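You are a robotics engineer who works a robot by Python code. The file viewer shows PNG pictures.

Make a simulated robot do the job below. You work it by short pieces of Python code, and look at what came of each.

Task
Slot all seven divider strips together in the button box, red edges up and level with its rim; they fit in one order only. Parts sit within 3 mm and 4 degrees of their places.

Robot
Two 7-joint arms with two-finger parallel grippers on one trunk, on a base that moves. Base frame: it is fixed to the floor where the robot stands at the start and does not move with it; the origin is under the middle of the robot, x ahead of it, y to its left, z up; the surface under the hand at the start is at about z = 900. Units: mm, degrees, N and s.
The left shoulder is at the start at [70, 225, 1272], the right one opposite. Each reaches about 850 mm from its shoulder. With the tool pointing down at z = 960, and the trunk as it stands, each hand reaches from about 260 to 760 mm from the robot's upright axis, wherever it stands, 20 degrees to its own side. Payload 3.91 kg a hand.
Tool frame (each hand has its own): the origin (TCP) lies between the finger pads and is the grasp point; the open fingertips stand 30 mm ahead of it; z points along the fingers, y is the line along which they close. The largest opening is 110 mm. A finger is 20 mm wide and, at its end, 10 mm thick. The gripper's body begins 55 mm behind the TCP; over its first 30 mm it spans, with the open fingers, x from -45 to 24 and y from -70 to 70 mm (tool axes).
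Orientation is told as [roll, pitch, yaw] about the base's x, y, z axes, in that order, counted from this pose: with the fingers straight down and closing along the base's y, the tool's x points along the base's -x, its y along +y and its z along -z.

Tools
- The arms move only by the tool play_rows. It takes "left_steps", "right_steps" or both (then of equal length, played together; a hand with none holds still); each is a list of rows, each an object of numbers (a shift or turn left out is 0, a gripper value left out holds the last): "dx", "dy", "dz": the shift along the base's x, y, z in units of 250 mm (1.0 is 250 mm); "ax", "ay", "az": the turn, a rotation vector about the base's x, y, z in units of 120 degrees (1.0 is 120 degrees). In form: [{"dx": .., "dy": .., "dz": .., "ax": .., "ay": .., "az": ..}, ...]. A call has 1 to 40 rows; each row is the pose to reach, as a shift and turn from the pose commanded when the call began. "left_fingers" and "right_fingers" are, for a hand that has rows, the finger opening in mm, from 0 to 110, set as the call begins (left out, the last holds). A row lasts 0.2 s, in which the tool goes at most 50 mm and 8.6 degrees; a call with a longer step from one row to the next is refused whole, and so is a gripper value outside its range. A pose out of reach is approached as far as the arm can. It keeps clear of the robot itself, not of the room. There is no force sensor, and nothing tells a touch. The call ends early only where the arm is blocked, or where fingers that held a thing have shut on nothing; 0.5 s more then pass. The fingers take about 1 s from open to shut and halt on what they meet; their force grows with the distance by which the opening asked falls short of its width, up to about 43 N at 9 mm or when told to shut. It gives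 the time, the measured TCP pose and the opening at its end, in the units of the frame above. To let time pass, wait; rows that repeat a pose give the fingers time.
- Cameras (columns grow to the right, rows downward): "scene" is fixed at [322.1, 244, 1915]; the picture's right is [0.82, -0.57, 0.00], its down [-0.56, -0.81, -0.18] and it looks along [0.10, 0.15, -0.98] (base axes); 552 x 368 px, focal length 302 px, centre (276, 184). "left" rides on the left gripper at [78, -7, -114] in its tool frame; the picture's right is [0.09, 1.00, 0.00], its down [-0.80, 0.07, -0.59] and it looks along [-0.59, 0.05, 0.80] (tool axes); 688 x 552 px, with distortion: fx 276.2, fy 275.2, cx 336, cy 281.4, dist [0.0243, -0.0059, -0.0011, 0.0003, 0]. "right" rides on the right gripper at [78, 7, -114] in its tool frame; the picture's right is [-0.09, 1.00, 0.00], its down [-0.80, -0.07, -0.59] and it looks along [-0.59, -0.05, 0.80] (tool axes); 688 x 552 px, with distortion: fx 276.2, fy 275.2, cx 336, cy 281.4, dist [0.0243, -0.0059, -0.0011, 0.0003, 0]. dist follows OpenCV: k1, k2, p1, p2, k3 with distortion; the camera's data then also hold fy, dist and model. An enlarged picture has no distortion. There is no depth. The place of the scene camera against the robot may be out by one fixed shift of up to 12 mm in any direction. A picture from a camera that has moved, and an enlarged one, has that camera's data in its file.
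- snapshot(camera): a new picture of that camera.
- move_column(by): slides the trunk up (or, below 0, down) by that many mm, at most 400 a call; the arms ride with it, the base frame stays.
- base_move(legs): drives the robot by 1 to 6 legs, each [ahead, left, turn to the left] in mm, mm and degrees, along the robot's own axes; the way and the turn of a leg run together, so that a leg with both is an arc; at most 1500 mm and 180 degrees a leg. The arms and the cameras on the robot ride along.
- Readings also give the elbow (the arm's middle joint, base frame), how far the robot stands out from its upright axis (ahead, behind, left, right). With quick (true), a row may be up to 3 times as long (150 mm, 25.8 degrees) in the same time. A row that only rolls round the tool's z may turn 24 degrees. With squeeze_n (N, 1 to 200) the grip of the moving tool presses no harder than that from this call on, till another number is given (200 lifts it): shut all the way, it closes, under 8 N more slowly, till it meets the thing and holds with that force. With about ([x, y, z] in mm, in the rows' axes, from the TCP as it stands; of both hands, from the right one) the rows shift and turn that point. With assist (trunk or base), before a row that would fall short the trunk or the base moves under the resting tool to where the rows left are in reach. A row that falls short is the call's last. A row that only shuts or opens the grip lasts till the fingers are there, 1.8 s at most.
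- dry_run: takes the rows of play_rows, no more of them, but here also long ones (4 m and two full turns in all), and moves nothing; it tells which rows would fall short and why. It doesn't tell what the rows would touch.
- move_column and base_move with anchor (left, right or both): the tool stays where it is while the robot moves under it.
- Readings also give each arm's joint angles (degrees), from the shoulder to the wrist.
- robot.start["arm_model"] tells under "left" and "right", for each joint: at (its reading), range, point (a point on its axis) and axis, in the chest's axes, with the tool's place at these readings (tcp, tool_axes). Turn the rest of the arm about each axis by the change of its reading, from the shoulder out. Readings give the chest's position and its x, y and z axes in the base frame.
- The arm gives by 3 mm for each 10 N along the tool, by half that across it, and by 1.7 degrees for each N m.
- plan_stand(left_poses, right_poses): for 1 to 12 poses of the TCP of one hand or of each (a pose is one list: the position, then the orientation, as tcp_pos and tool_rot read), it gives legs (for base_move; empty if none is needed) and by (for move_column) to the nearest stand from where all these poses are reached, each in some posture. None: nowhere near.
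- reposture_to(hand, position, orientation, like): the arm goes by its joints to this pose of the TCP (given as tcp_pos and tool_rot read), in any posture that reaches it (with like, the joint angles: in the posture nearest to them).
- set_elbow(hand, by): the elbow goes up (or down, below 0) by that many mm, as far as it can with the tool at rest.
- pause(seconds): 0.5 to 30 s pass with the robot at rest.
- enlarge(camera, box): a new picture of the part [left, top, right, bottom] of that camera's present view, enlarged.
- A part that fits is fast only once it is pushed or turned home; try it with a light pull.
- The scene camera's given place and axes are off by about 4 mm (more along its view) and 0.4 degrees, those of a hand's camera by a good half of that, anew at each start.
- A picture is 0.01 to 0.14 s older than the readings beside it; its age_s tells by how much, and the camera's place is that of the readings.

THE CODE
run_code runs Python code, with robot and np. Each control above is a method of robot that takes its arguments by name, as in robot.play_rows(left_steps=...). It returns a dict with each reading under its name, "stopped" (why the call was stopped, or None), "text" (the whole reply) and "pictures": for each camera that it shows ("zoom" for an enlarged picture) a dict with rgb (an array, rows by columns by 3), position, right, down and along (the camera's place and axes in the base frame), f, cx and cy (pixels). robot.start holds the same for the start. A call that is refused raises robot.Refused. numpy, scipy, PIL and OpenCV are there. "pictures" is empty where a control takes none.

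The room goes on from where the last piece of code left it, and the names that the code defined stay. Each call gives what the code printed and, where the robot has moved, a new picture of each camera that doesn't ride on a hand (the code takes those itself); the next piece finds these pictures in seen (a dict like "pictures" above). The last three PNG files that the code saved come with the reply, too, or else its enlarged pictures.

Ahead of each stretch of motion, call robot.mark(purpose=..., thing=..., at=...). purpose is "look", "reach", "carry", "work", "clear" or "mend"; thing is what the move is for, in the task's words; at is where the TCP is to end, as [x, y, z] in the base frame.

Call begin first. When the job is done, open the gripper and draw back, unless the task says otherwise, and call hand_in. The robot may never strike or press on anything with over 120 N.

Request:
begin()

```text
The code runs in /workdir/runs/start0.
t: 0.0
left_tcp_pos: [369.5, 395.7, 1268.1]
left_tool_rot: [-0.1, 0.1, 0.1]
left_opening: 109.6
left_joint angles: [5.7, 141.0, 8.1, 108.1, -83.9, 52.4, 112.2]
left_elbow: [66.8, 412.8, 1507.9]
right_tcp_pos: [436.6, 84.1, 1272.9]
right_tool_rot: [-0.1, 0.0, 0.1]
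right_opening: 109.8
right_joint angles: [143.0, -8.9, -110.9, 71.1, -83.7, 58.4, 163.0]
right_elbow: [250.7, -161.4, 1502.9]
trunk travel left (down, up): [-767.0, 173.0]
robot x, y, heading: [-1.8, 2.5, -0.2]
stands out: [485.0, 265.0, 491.0, 285.0]
chest position: [5.2, 2.1, 1273.0]
chest axes: [[1.0, 0.0, -0.0031], [0.0, 1.0, -0.0021], [0.0031, 0.0021, 1.0]]
at 0 s; pictures: scene
```

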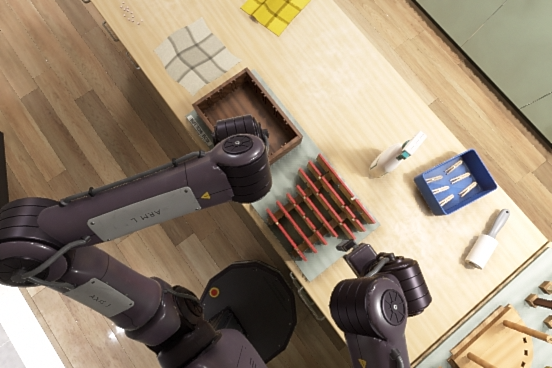

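```python
from PIL import Image
import cv2, json
print(robot.start.keys())
print(robot.start['arm_model'])
def save(p,name,scale=1):
    im=Image.fromarray(np.asarray(p['rgb']).astype(np.uint8))
    if scale!=1: im=im.resize((int(im.width*scale),int(im.height*scale)),Image.LANCZOS)
    im.save(name)
L0=robot.snapshot(camera='left')['pictures']['left']
R0=robot.snapshot(camera='right')['pictures']['right']
Z0=robot.enlarge(camera='scene',box=[170,50,400,290])['pictures']['zoom']
save(L0,'L0.png',1.5);save(R0,'R0.png',1.5);save(Z0,'Z0.png')
for p in (L0,R0,Z0): print({k:v for k,v in p.items() if k!='rgb'}, p['rgb'].shape)
```

```text
dict_keys(['stopped', 'text', 't', 'left_tcp_pos', 'left_tool_rot', 'left_opening', 'left_joint angles', 'left_elbow', 'right_tcp_pos', 'right_tool_rot', 'right_opening', 'right_joint angles', 'right_elbow', 'trunk travel left (down, up)', 'robot x, y, heading', 'stands out', 'chest position', 'chest axes', 'pictures', 'arm_model'])
{'left': {'at': [5.7, 141.04, 8.06, 108.07, -83.9, 52.43, 112.24], 'range': [[-66.0, 170.0], [-23.0, 147.0], [-147.0, 147.0], [2.0, 144.0], [-84.0, 84.0], [-115.0, 115.0], [-172.0, 172.0]], 'point': [[66.0, 152.3, 0.7], [66.0, 222.3, 0.9], [58.8, 278.8, 70.6], [61.6, 408.3, 237.1], [337.6, 334.5, 235.7], [360.4, 389.6, 190.2], [360.6, 389.7, 135.2]], 'axis': [[0.0, -1.0, -0.0021], [0.9947, -0.0002, 0.1024], [0.0796, -0.6271, -0.7748], [0.2032, 0.7712, -0.6033], [-0.227, -0.5623, -0.7952], [-0.9255, 0.3788, -0.0036], [-0.005, -0.0026, 1.0]], 'slides': [False, False, False, False, False, False, False], 'tcp': [361.3, 390.1, 0.2], 'tool_axes': [[-1.0, 0.0004, -0.005], [0.0004, 1.0, 0.0026], [0.005, 0.0026, -1.0]]}, 'right': {'at': [142.98, -8.85, -110.87, 71.06, -83.71, 58.43, 162.98], 'range': [[-66.0, 170.0], [-23.0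, 147.0], [-147.0, 147.0], [2.0, 144.0], [-84.0, 84.0], [-115.0, 115.0], [-172.0, 172.0]], 'point': [[66.0, -157.6, 0.1], [66.0, -227.6, -0.1], [119.3, -213.9, 71.1], [247.7, -163.5, 230.7], [366.0, 96.5, 232.9], [427.3, 78.0, 193.9], [427.7, 78.1, 138.9]], 'axis': [[0.0, -1.0, -0.0021], [0.8003, 0.0013, -0.5996], [0.5924, 0.1522, 0.7911], [-0.7807, 0.3509, 0.5171], [0.4959, -0.1558, 0.8543], [0.2925, 0.9562, 0.0046], [0.0055, 0.0031, -1.0]], 'slides': [False, False, False, False, False, False, False], 'tcp': [428.4, 78.6, 3.9], 'tool_axes': [[-1.0, -0.0002, -0.0055], [-0.0002, 1.0, 0.0031], [0.0055, 0.0031, -1.0]]}}
{'position': array([ 291.8,  388.4, 1382.2]), 'right': array([-0.0879,  0.9962, -0.001 ]), 'down': array([0.801 , 0.0713, 0.5943]), 'along': array([ 0.5922,  0.0515, -0.8042]), 'f': 276.2, 'cx': 336.0, 'cy': 281.4, 'fy': 275.2, 'dist': array([ 0.0243, -0.0059, -0.0011,  0.0003,  0.    ]), 'model': 'radial', 'age_s': 0.104} (552, 688, 3)
{'position': array([ 358.5,   89.9, 1386.3]), 'right': array([ 8.830e-02,  9.961e-01, -1.000e-04]), 'down': array([ 0.8014, -0.071 ,  0.5939]), 'along': array([ 0.5916, -0.0525, -0.8045]), 'f': 276.2, 'cx': 336.0, 'cy': 281.4, 'fy': 275.2, 'dist': array([ 0.0243, -0.0059, -0.0011,  0.0003,  0.    ]), 'model': 'radial', 'age_s': 0.101} (552, 688, 3)
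{'position': array([ 322.1,  244. , 1915. ]), 'right': array([ 0.8193, -0.5734,  0.    ]), 'down': array([-0.5639, -0.8058, -0.1808]), 'along': array([ 0.1037,  0.1482, -0.9835]), 'f': 463.1, 'cx': 262.2, 'cy': 205.5, 'age_s': 0.108} (368, 552, 3)
at 0 s; pictures: L0.png, R0.png, Z0.png
```

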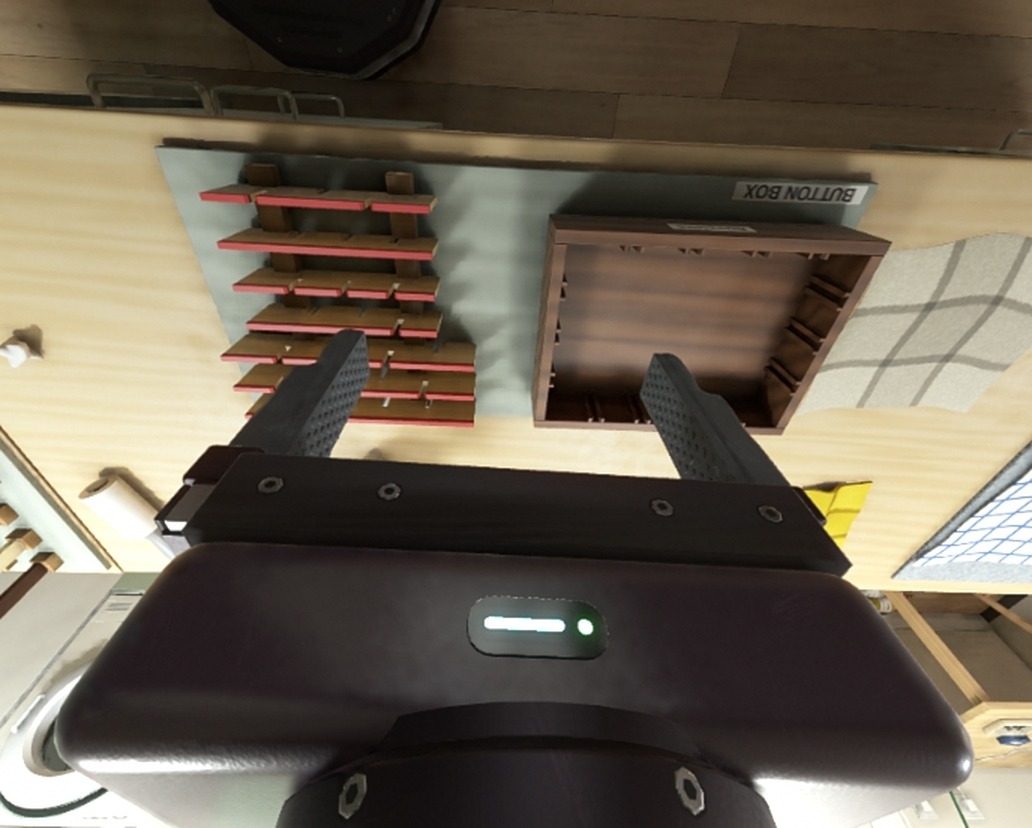

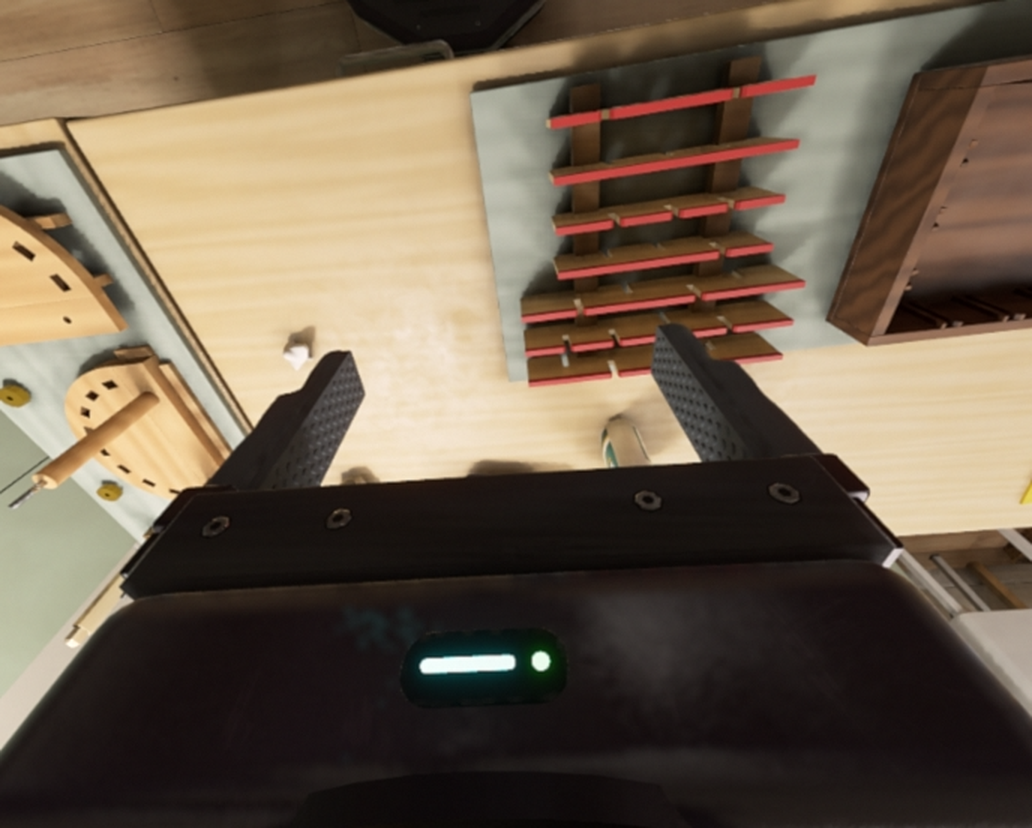

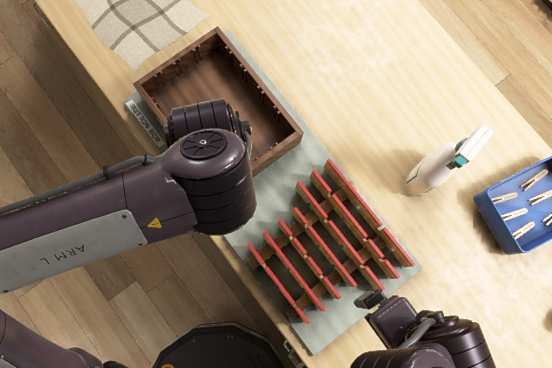

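```python
ZL=robot.enlarge(camera='left',box=[120,95,330,295])['pictures']['zoom']
ZR=robot.enlarge(camera='right',box=[330,25,560,270])['pictures']['zoom']
ZS=robot.enlarge(camera='scene',box=[255,145,385,270])['pictures']['zoom']
save(ZL,'ZL.png',1.7);save(ZR,'ZR.png',1.7);save(ZS,'ZS.png',2.2)
for p in (ZL,ZR,ZS): print({k:v for k,v in p.items() if k!='rgb'}, p['rgb'].shape)
```

```text
{'position': array([ 291.8,  388.4, 1382.2]), 'right': array([-0.0879,  0.9962, -0.001 ]), 'down': array([0.801 , 0.0713, 0.5943]), 'along': array([ 0.5922,  0.0515, -0.8042]), 'f': 762.1, 'cx': 646.7, 'cy': 510.0, 'age_s': 0.104} (548, 688, 3)
{'position': array([ 358.5,   89.9, 1386.3]), 'right': array([ 8.830e-02,  9.961e-01, -1.000e-04]), 'down': array([ 0.8014, -0.071 ,  0.5939]), 'along': array([ 0.5916, -0.0525, -0.8045]), 'f': 626.8, 'cx': 99.9, 'cy': 573.0, 'age_s': 0.101} (548, 688, 3)
{'position': array([ 322.1,  244. , 1915. ]), 'right': array([ 0.8193, -0.5734,  0.    ]), 'down': array([-0.5639, -0.8058, -0.1808]), 'along': array([ 0.1037,  0.1482, -0.9835]), 'f': 889.1, 'cx': 146.5, 'cy': 114.8, 'age_s': 0.108} (368, 552, 3)
at 0 s; pictures: ZL.png, ZR.png, ZS.png
```

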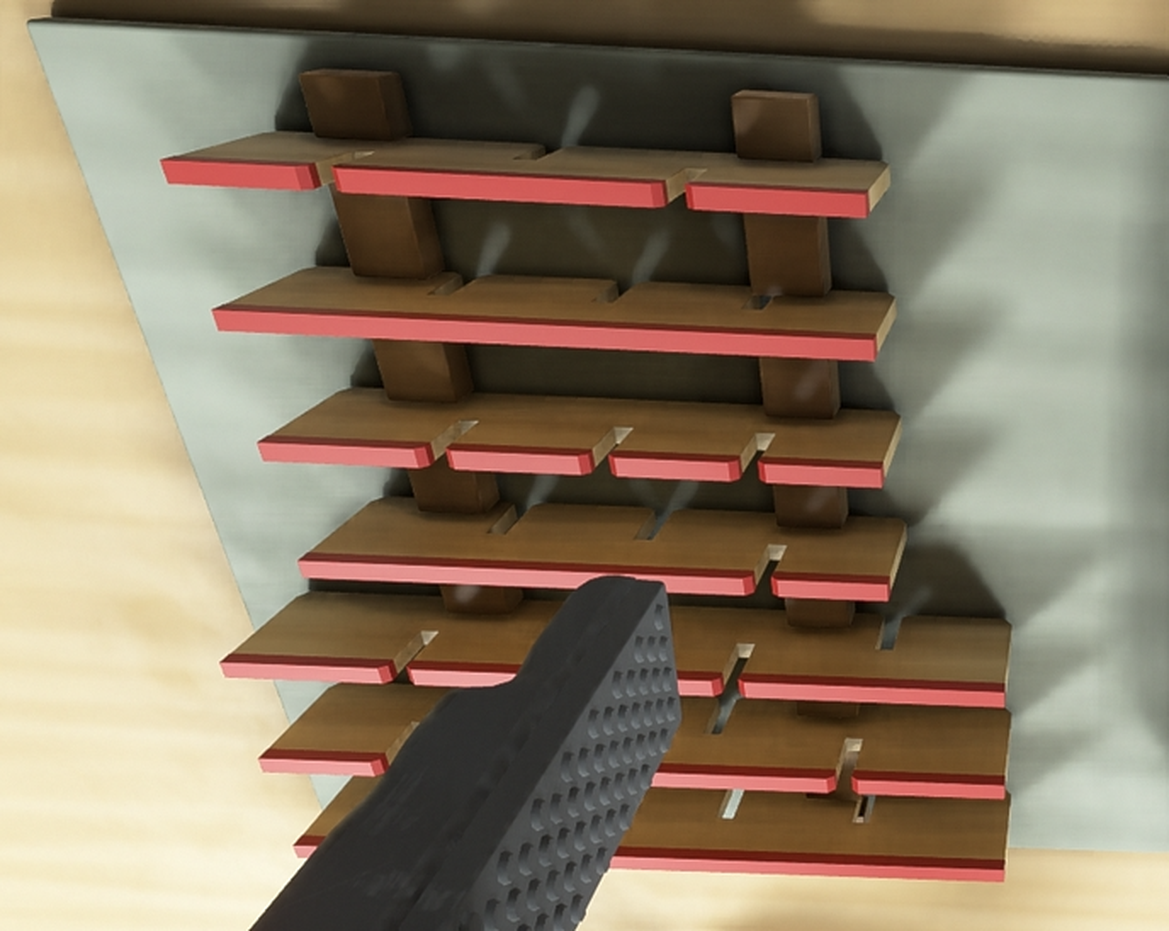

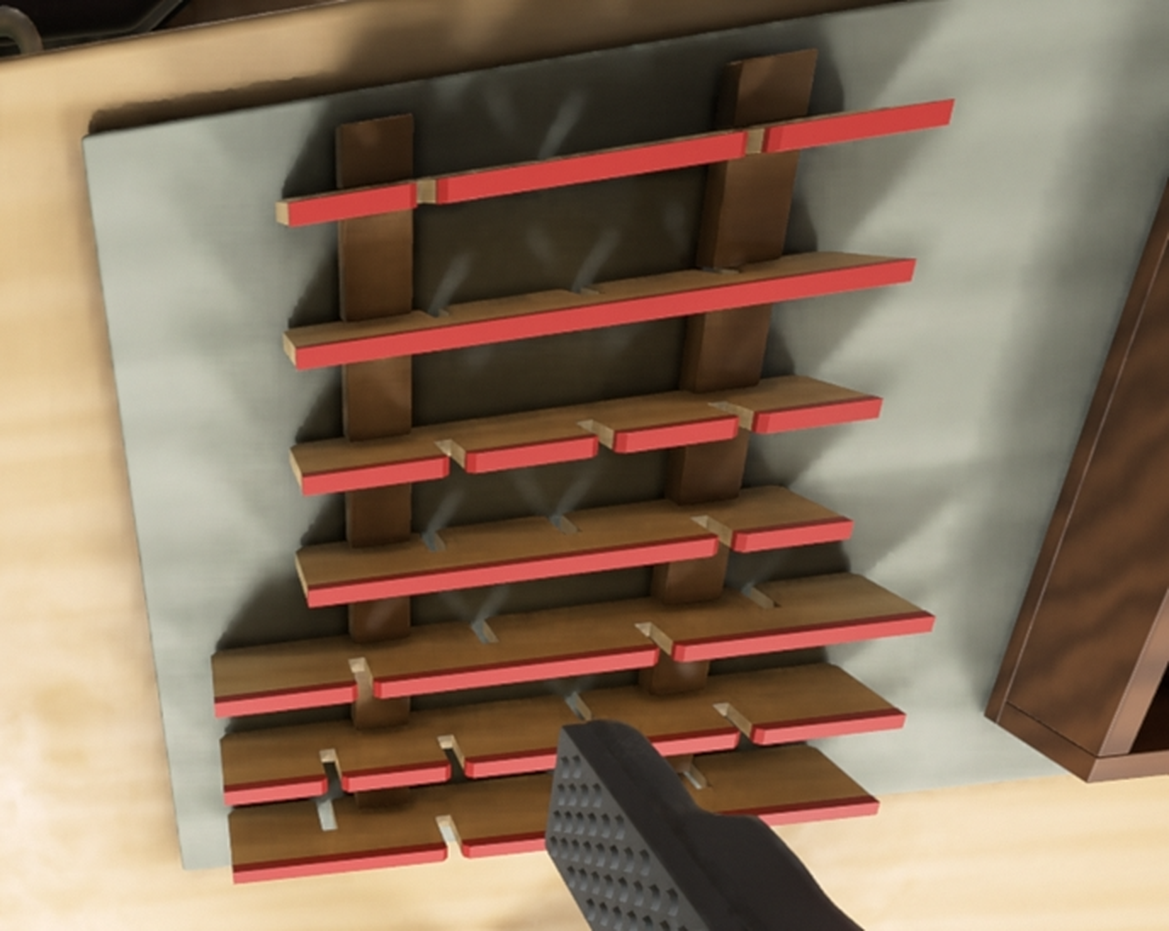

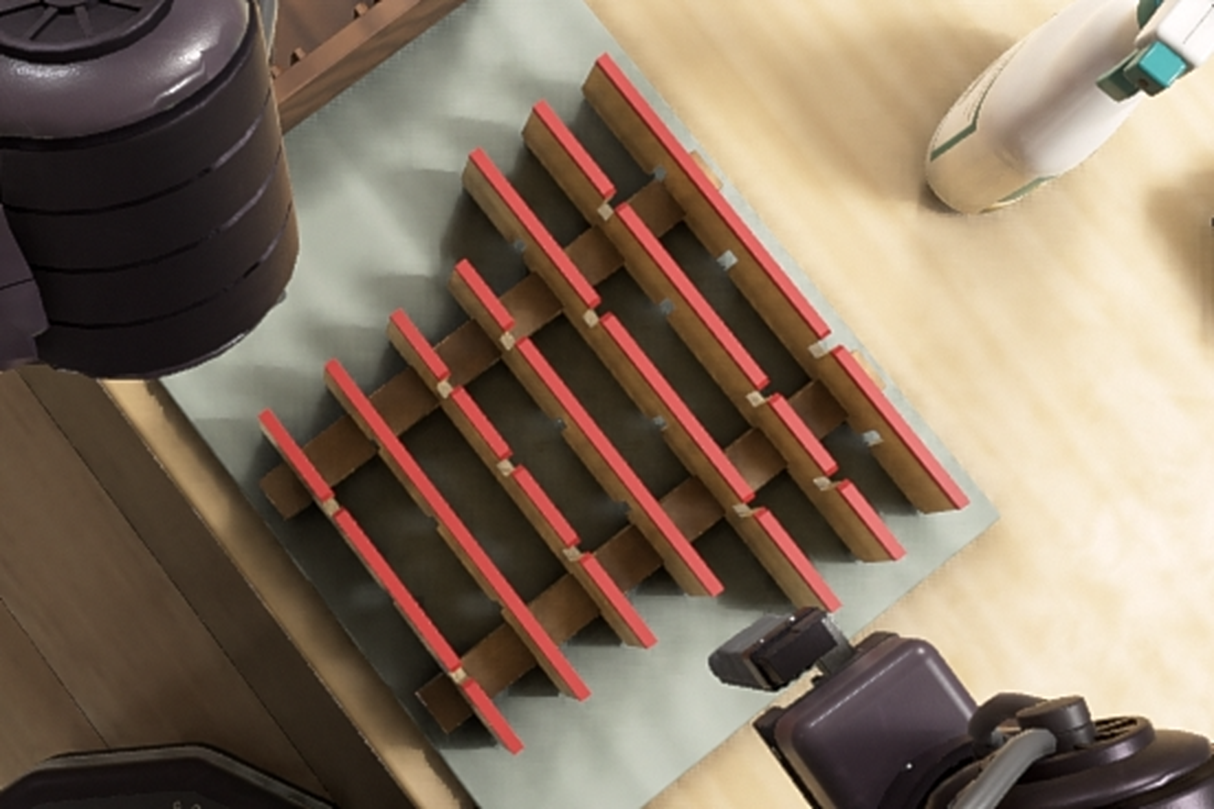

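```python
BL=robot.enlarge(camera='left',box=[345,120,605,305])['pictures']['zoom']
BR=robot.enlarge(camera='right',box=[520,25,688,245])['pictures']['zoom']
BS=robot.enlarge(camera='scene',box=[180,60,315,175])['pictures']['zoom']
save(BL,'BL.png',2);save(BR,'BR.png',1.7);save(BS,'BS.png',2.2)
for p in (BL,BR,BS): print({k:v for k,v in p.items() if k!='rgb'}, p['rgb'].shape)
```

```text
{'position': array([ 291.8,  388.4, 1382.2]), 'right': array([-0.0879,  0.9962, -0.001 ]), 'down': array([0.801 , 0.0713, 0.5943]), 'along': array([ 0.5922,  0.0515, -0.8042]), 'f': 744.1, 'cx': -24.0, 'cy': 458.1, 'age_s': 0.104} (548, 688, 3)
{'position': array([ 358.5,   89.9, 1386.3]), 'right': array([ 8.830e-02,  9.961e-01, -1.000e-04]), 'down': array([ 0.8014, -0.071 ,  0.5939]), 'along': array([ 0.5916, -0.0525, -0.8045]), 'f': 700.9, 'cx': -195.2, 'cy': 637.1, 'age_s': 0.101} (548, 688, 3)
{'position': array([ 322.1,  244. , 1915. ]), 'right': array([ 0.8193, -0.5734,  0.    ]), 'down': array([-0.5639, -0.8058, -0.1808]), 'along': array([ 0.1037,  0.1482, -0.9835]), 'f': 966.4, 'cx': 367.2, 'cy': 396.8, 'age_s': 0.108} (368, 552, 3)
at 0 s; pictures: BL.png, BR.png, BS.png
```

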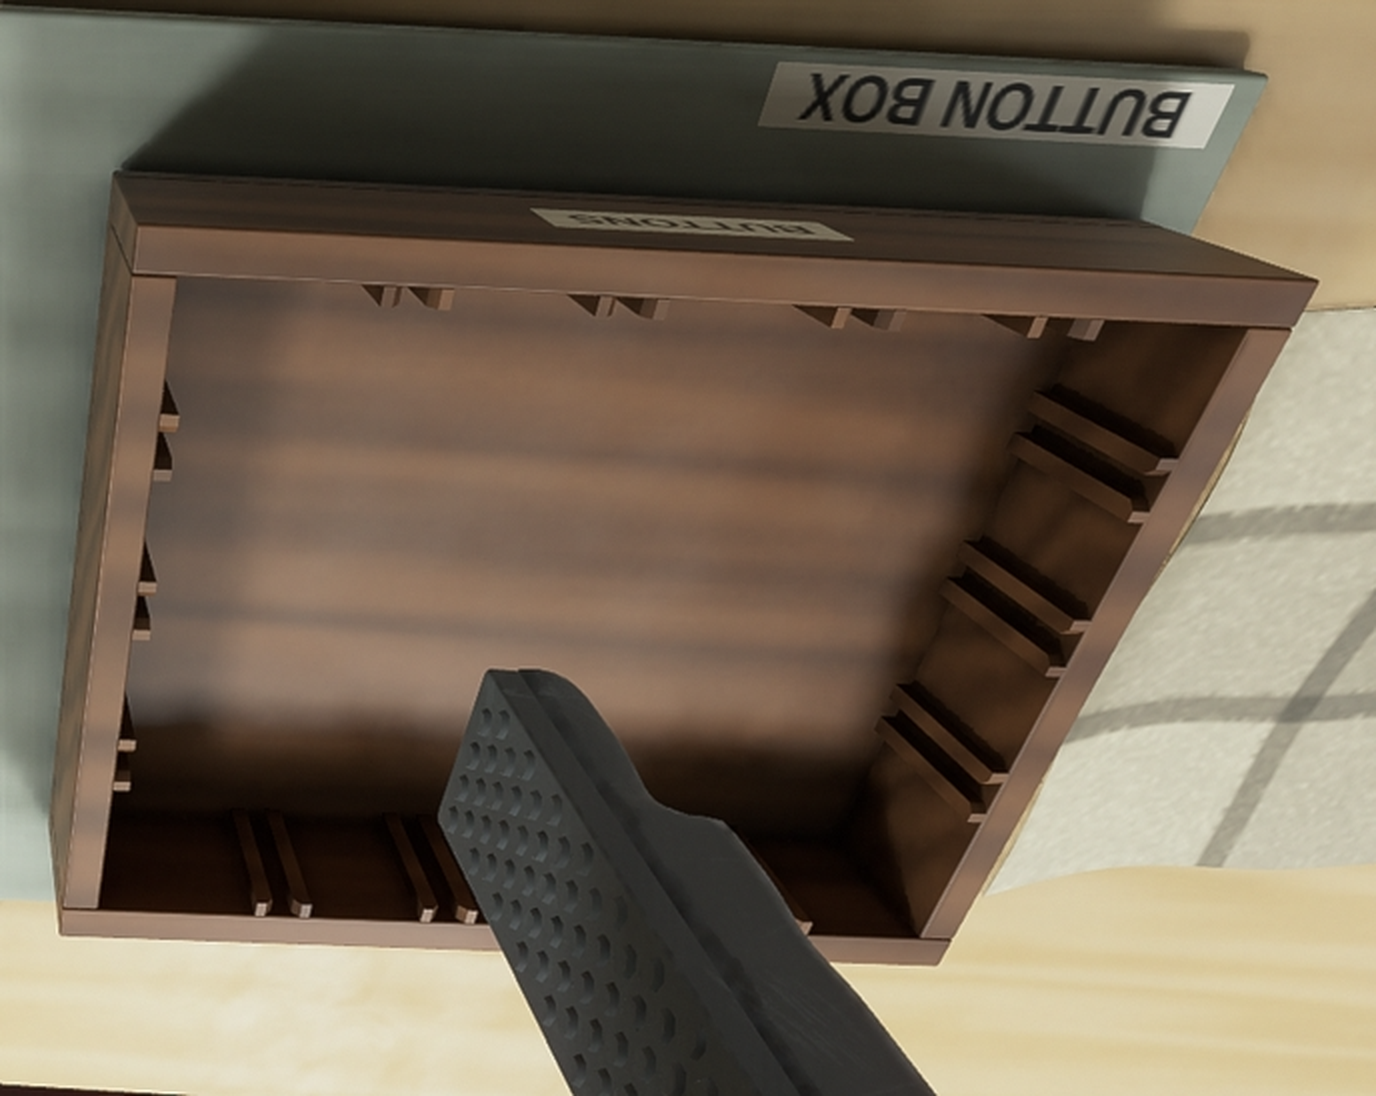

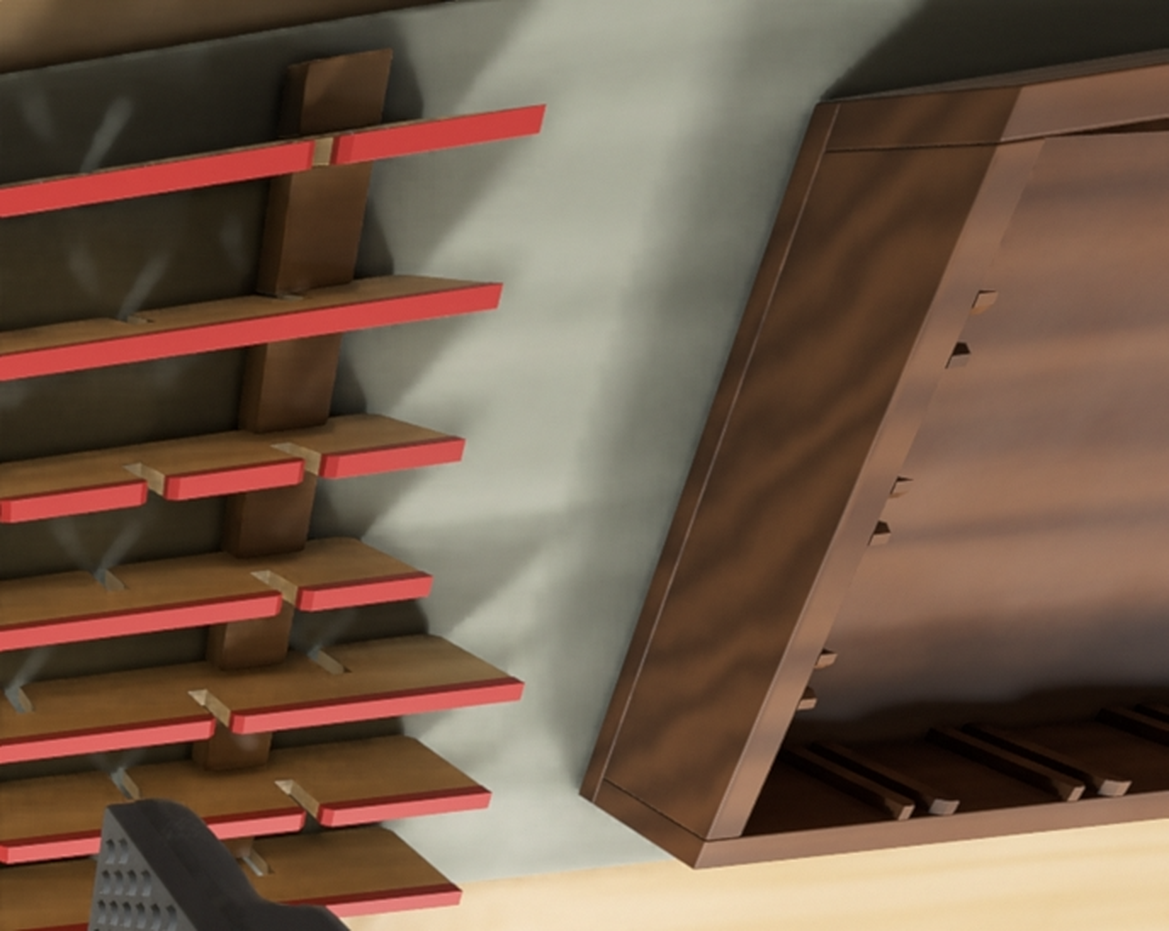

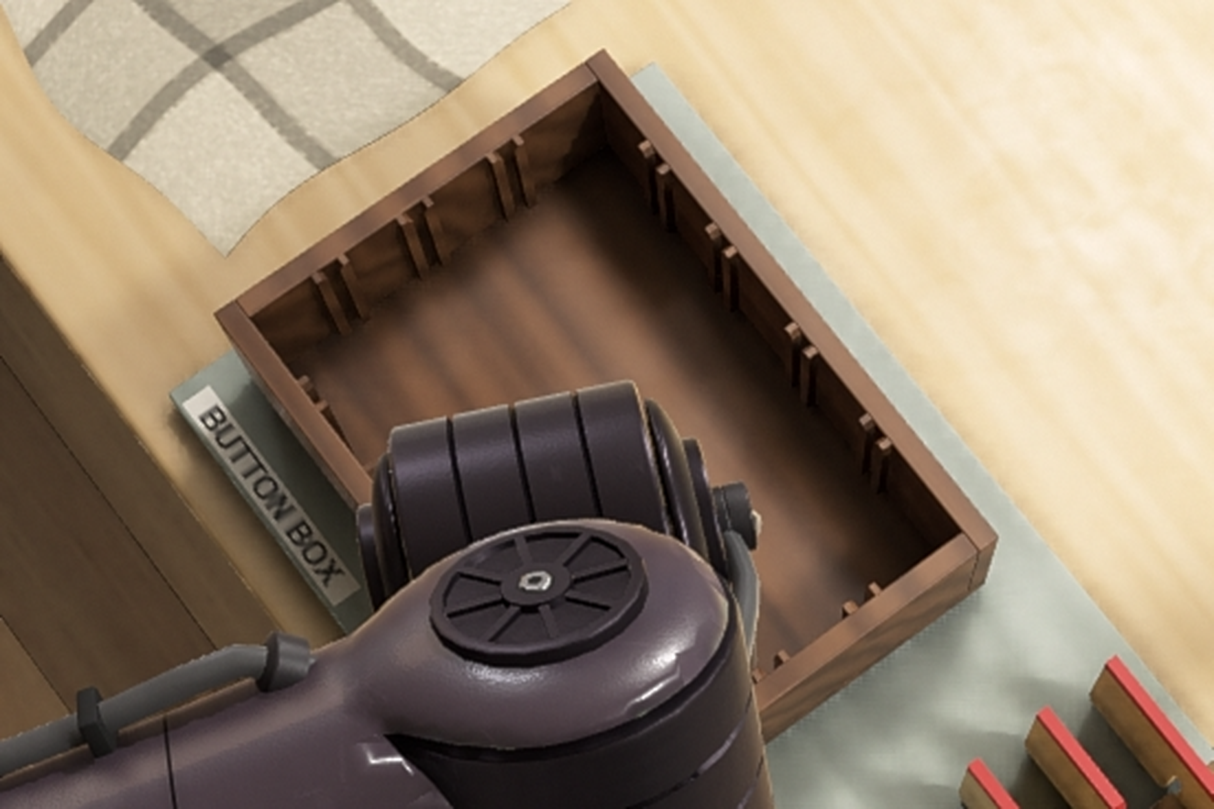

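```python
np.set_printoptions(precision=1,suppress=True,linewidth=150)
def ray(p,u,v):
    fx=p['f'];fy=p.get('fy',fx)
    if 'dist' in p and p['dist'] is not None:
        K=np.array([[fx,0,p['cx']],[0,fy,p['cy']],[0,0,1.]])
        x,y=cv2.undistortPoints(np.array([[[u,v]]],float),K,np.array(p['dist']))[0,0]
    else: x=(u-p['cx'])/fx;y=(v-p['cy'])/fy
    d=x*np.array(p['right'])+y*np.array(p['down'])+np.array(p['along'])
    return np.array(p['position'],float),d/np.linalg.norm(d)
def proj(p,P):
    P=np.atleast_2d(P)-np.array(p['position'])
    x=P@p['right'];y=P@p['down'];z=P@p['along'];x=x/z;y=y/z
    if 'dist' in p and p['dist'] is not None:
        k1,k2,p1,p2,k3=p['dist'];r2=x*x+y*y;s=1+k1*r2+k2*r2**2+k3*r2**3
        x,y=x*s+2*p1*x*y+p2*(r2+2*x*x),y*s+p1*(r2+2*y*y)+2*p2*x*y
    return np.stack([x*p['f']+p['cx'],y*p.get('fy',p['f'])+p['cy']],1)
def tri(obs):
    A=np.zeros((3,3));b=np.zeros(3);rs=[]
    for p,u,v,s in obs:
        o,d=ray(p,u/s,v/s);M=np.eye(3)-np.outer(d,d);A+=M;b+=M@o;rs.append((o,M))
    X=np.linalg.solve(A,b)
    return X,np.array([np.linalg.norm(M@(X-o)) for o,M in rs])
def onz(p,u,v,z,s=1):
    o,d=ray(p,u/s,v/s);return o+d*(z-o[2])/d[2]
# strip top far corners (larger x)
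l=[((164,183),(867,218)),((216,330),(875,360)),((260,461),(881,487)),((301,577),(888,601)),((222,677),(1004,707)),((261,771),(1004,798)),((296,857),(1004,881))]
r=[((288,226),(950,124)),((297,368),(913,281)),((303,495),(880,417)),((309,607),(851,537)),((217,717),(932,630)),((225,805),(903,726)),((234,883),(877,813))]
for a,b in zip(l,r):
    for k in (0,1):
        print(tri([(ZL,*a[k],1.7),(ZR,*b[k],1.7)]),end='  ')
    print()
print(tri([(BL,138,225,2),(BR,1020,87,1.7)]))
print(tri([(BL,60,934,2),(BR,696,868,1.7)]))
print(tri([(BL,60,934,2),(BR,696,868,1.7),(BS,998,538,2.2)]))
print(tri([(BL,940,965,2),(BS,604,49,2.2)]))
print(tri([(BL,1319,281,2),(BS,215,315,2.2)]))
print('mat',tri([(ZL,28,22,1.7),(ZR,84,138,1.7)]))
```

```text
(array([374.7, 127.4, 969.8]), array([3.1, 3.1]))  (array([366.2, 327.5, 973.5]), array([2.3, 2.3]))  
(array([414.7, 129.6, 969.5]), array([2.9, 2.9]))  (array([406. , 329.3, 973.3]), array([1.8, 1.8]))  
(array([455.3, 131. , 969.1]), array([2.5, 2.5]))  (array([445.7, 330.7, 973.3]), array([1.5, 1.5]))  
(array([496.1, 132.7, 968.2]), array([2., 2.]))  (array([485.9, 332.6, 972.6]), array([1.3, 1.3]))  
(array([537.8,  94.2, 968.5]), array([1.9, 1.9]))  (array([523.9, 373.9, 972.7]), array([1., 1.]))  
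(array([579.2,  95.1, 966.5]), array([1.5, 1.5]))  (array([563.9, 375.7, 971.9]), array([0.7, 0.7]))  
(array([619.7,  96.9, 966.2]), array([1.4, 1.4]))  (array([604.4, 377.5, 971.2]), array([0.3, 0.3]))  
(array([366.8, 440.4, 986. ]), array([1.7, 1.7]))
(array([588.6, 450.5, 985. ]), array([0.1, 0.1]))
(array([585.9, 454.5, 985.3]), array([4.6, 4.7, 9. ]))
(array([576.4, 764.7, 978.4]), array([8.5, 8.5]))
(array([353.8, 776.4, 948.6]), array([8.5, 8.5]))
mat (array([345.2,  61.8, 908.5]), array([3.4, 3.4]))
at 0 s; pictures: none, as the robot has not moved
```

```python
def tiles(cam,box,nx,ny,ov=6):
    out=[]
    xs=np.linspace(box[0],box[2],nx+1);ys=np.linspace(box[1],box[3],ny+1)
    W,H=(552,368) if cam=='scene' else (688,552)
    for j in range(ny):
        for i in range(nx):
            b=[max(0,int(xs[i]-ov)),max(0,int(ys[j]-ov)),min(W,int(xs[i+1]+ov)),min(H,int(ys[j+1]+ov))]
            out.append(robot.enlarge(camera=cam,box=b)['pictures']['zoom'])
    return out
TL_r=tiles('left',[125,100,325,290],2,2)
TL_b=tiles('left',[350,135,600,295],3,2)
TR_r=tiles('right',[340,30,550,265],2,3)
TS=tiles('scene',[185,62,385,270],3,4)
def warp(ps,O,U,V,w,h,res):
    # plane image: O + U*i*res + V*j*res
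    ii,jj=np.meshgrid(np.arange(int(w/res)),np.arange(int(h/res)))
    P=np.array(O,float)+ii.reshape(-1,1)*res*np.array(U,float)+jj.reshape(-1,1)*res*np.array(V,float)
    out=np.zeros(ii.shape+(3,),np.uint8);best=np.full(ii.shape,0.)
    for p in ps:
        uv=proj(p,P).astype(np.float32);u=uv[:,0].reshape(ii.shape);v=uv[:,1].reshape(ii.shape)
        H,W=p['rgb'].shape[:2]
        m=np.minimum(np.minimum(u,W-1-u),np.minimum(v,H-1-v))
        im=cv2.remap(np.asarray(p['rgb']).astype(np.uint8),u,v,cv2.INTER_CUBIC)
        k=m>best;out[k]=im[k];best[k]=m[k]
    return out
# top views: image right = -y, image down = -x
a=warp(TL_b,[620,780,984],[0,-1,0],[-1,0,0],370,290,0.25);Image.fromarray(a).save('a.png')
b=warp(TL_r,[640,400,971],[0,-1,0],[-1,0,0],330,300,0.3);Image.fromarray(b).save('b.png')
c=warp(TR_r,[640,400,971],[0,-1,0],[-1,0,0],330,300,0.3);Image.fromarray(c).save('c.png')
print(TL_b[0]['f'],TS[0]['f'])
print(robot.snapshot(camera='left')['text'])
```

```text
1655.0 1736.5
taken
at 0 s; pictures: a.png, b.png, c.png
```

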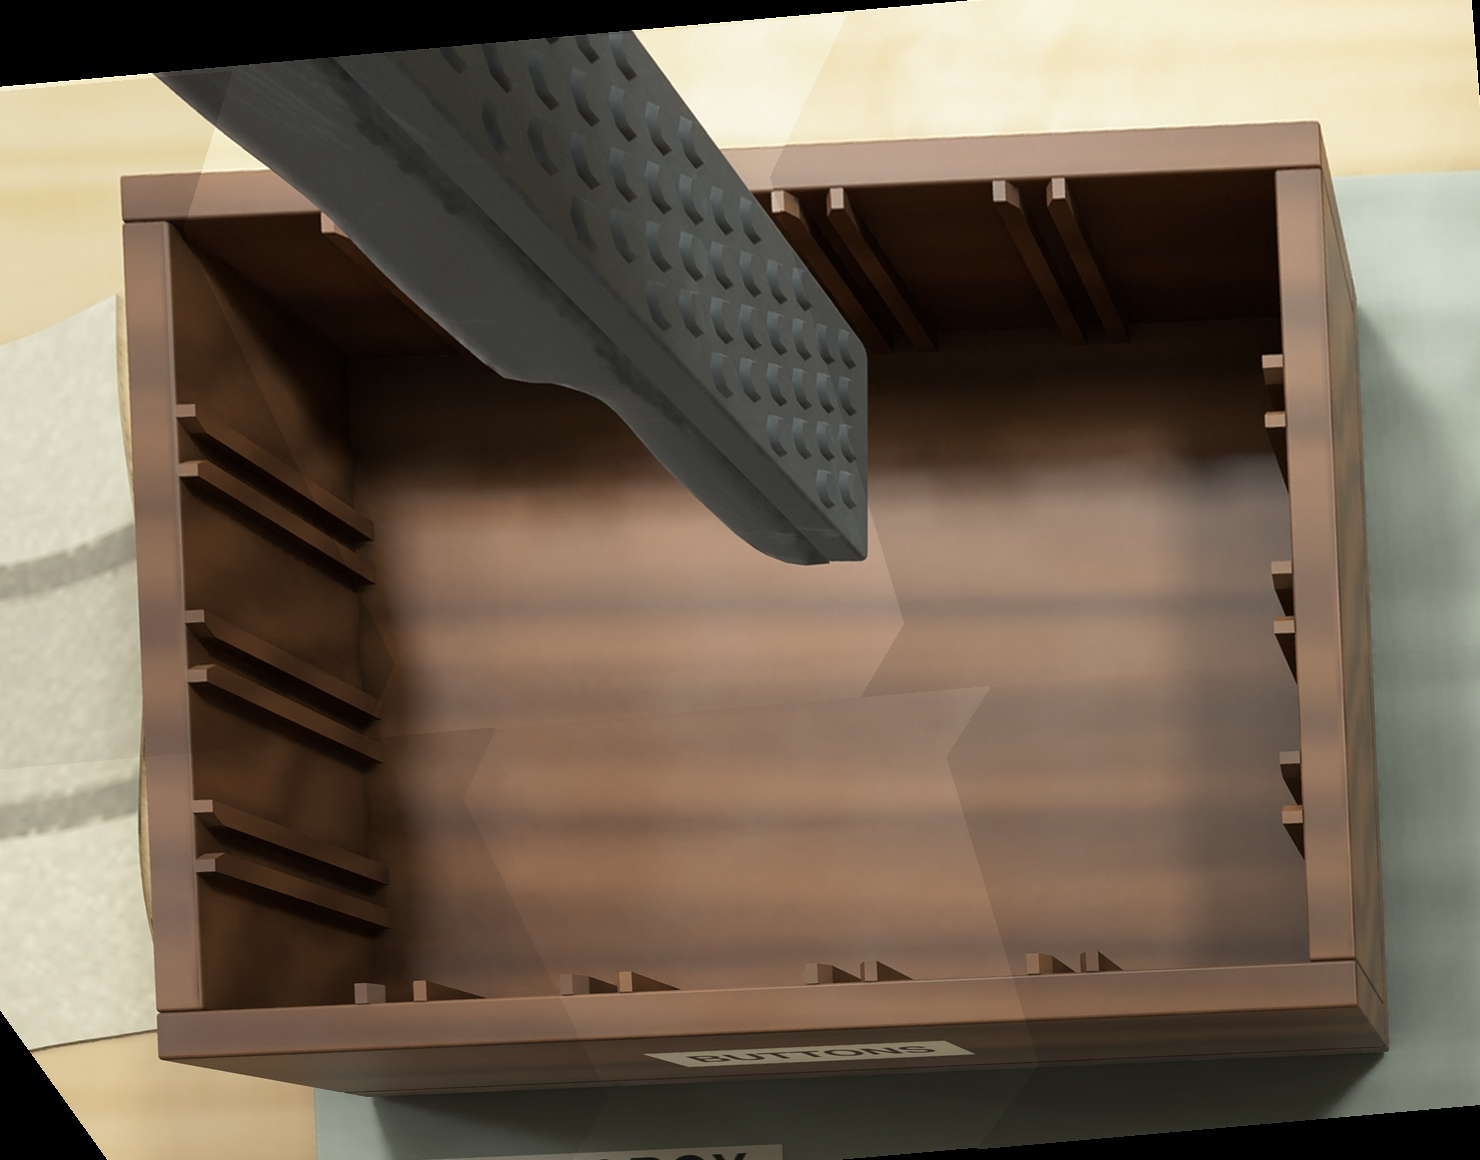

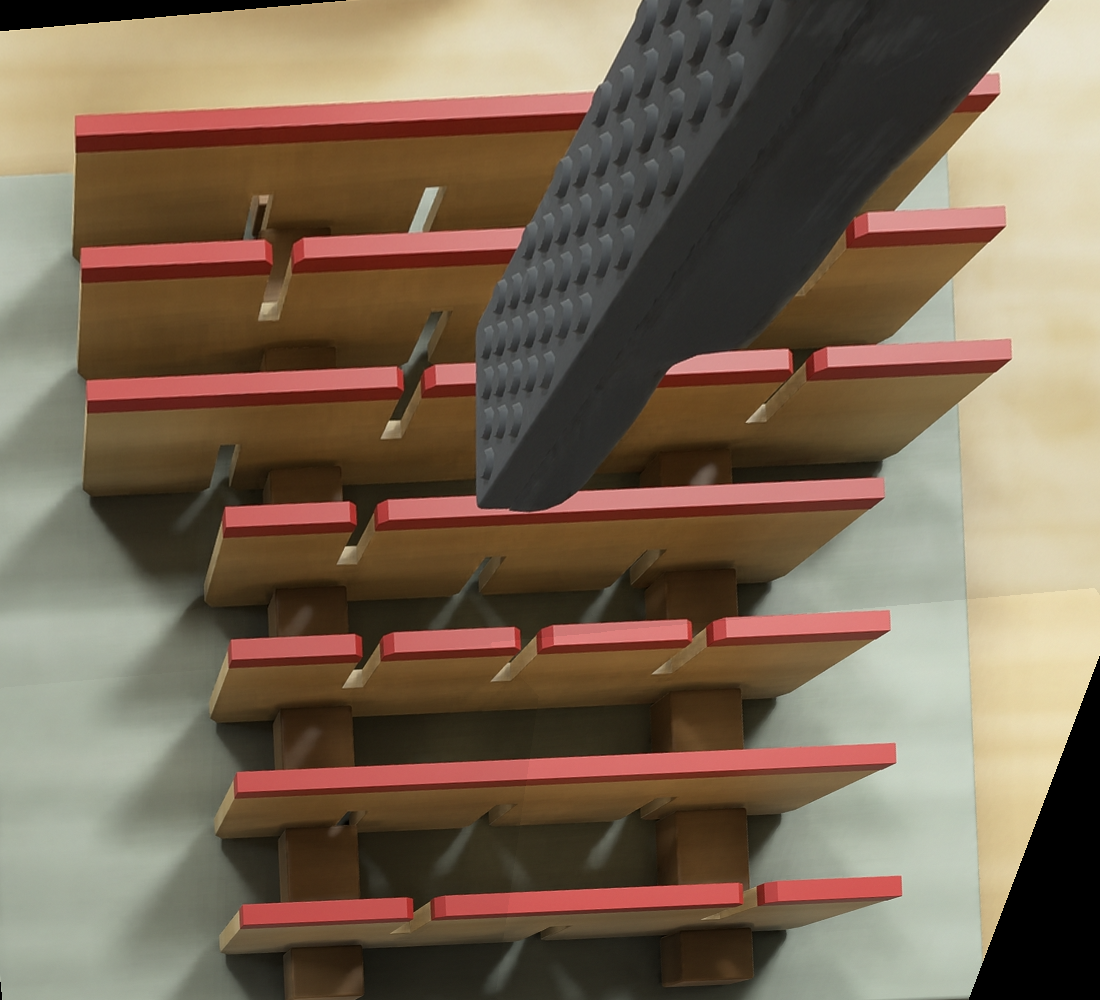

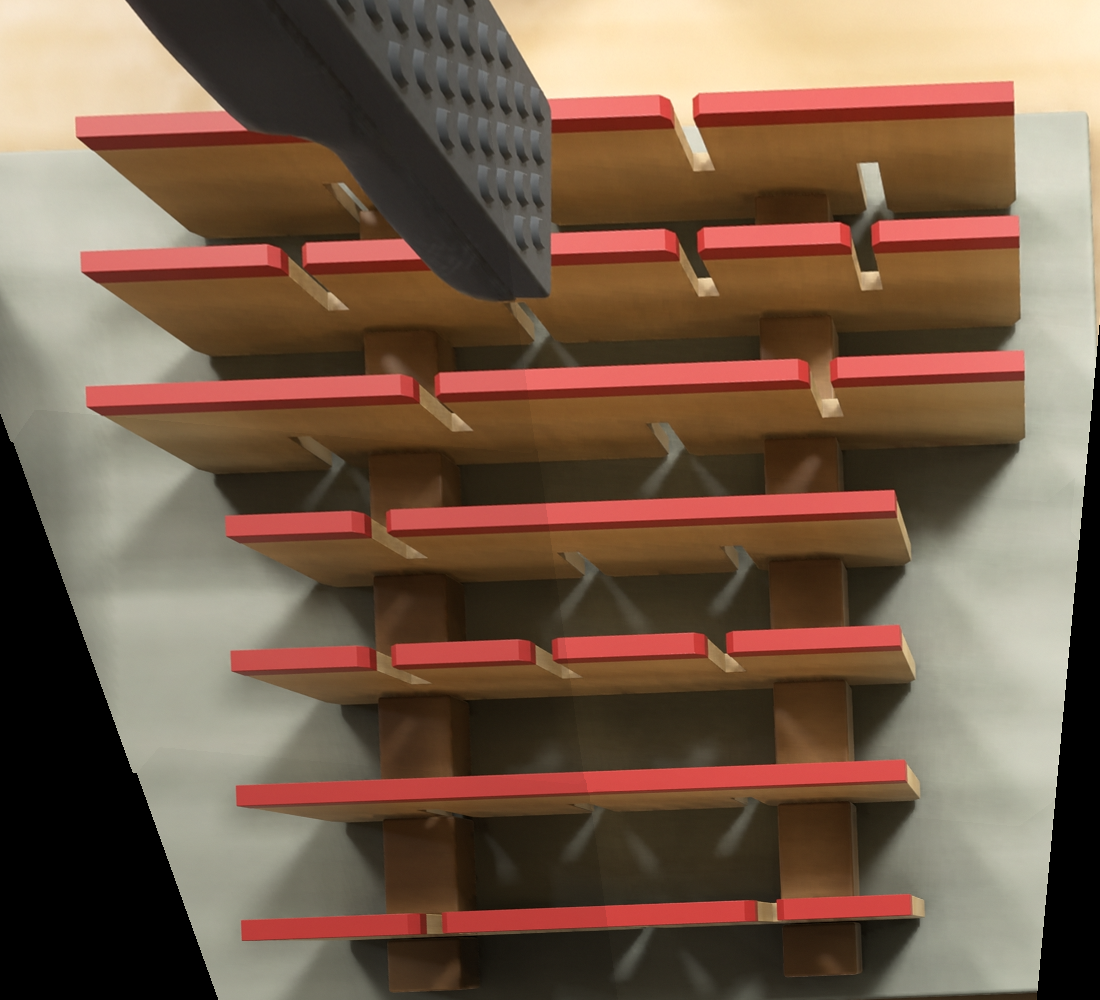

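```python
from scipy.spatial.transform import Rotation as Rot
from scipy.optimize import least_squares
s1=warp(TS,[620,800,980],[0,-1,0],[-1,0,0],370,290,0.3);Image.fromarray(s1).save('a.png')
s2=warp(TS,[640,410,971],[0,-1,0],[-1,0,0],330,300,0.3);Image.fromarray(s2).save('b.png')
th=np.radians(2.3);ex=np.array([np.cos(th),np.sin(th),0]);ey=np.array([-np.sin(th),np.cos(th),0]);ez=np.array([0,0,1.])
rows=[]
for i in range(7):
    c=np.array([640-911*.3,400-571*.3,971])+ex*40.3*i
    rows.append(warp(TL_r,c+ey*150+ez*3,-ey,-ez,300,68,0.4))
rows2=[]
for i in range(7):
    c=np.array([640-928*.3,400-577*.3,971])+ex*40.3*i
    rows2.append(warp(TR_r,c+ey*150+ez*3,-ey,-ez,300,68,0.4))
Image.fromarray(np.hstack([np.vstack(rows[::-1]),np.vstack(rows2[::-1])])).save('c.png')
```

```text
at 0 s; pictures: a.png, b.png, c.png
```

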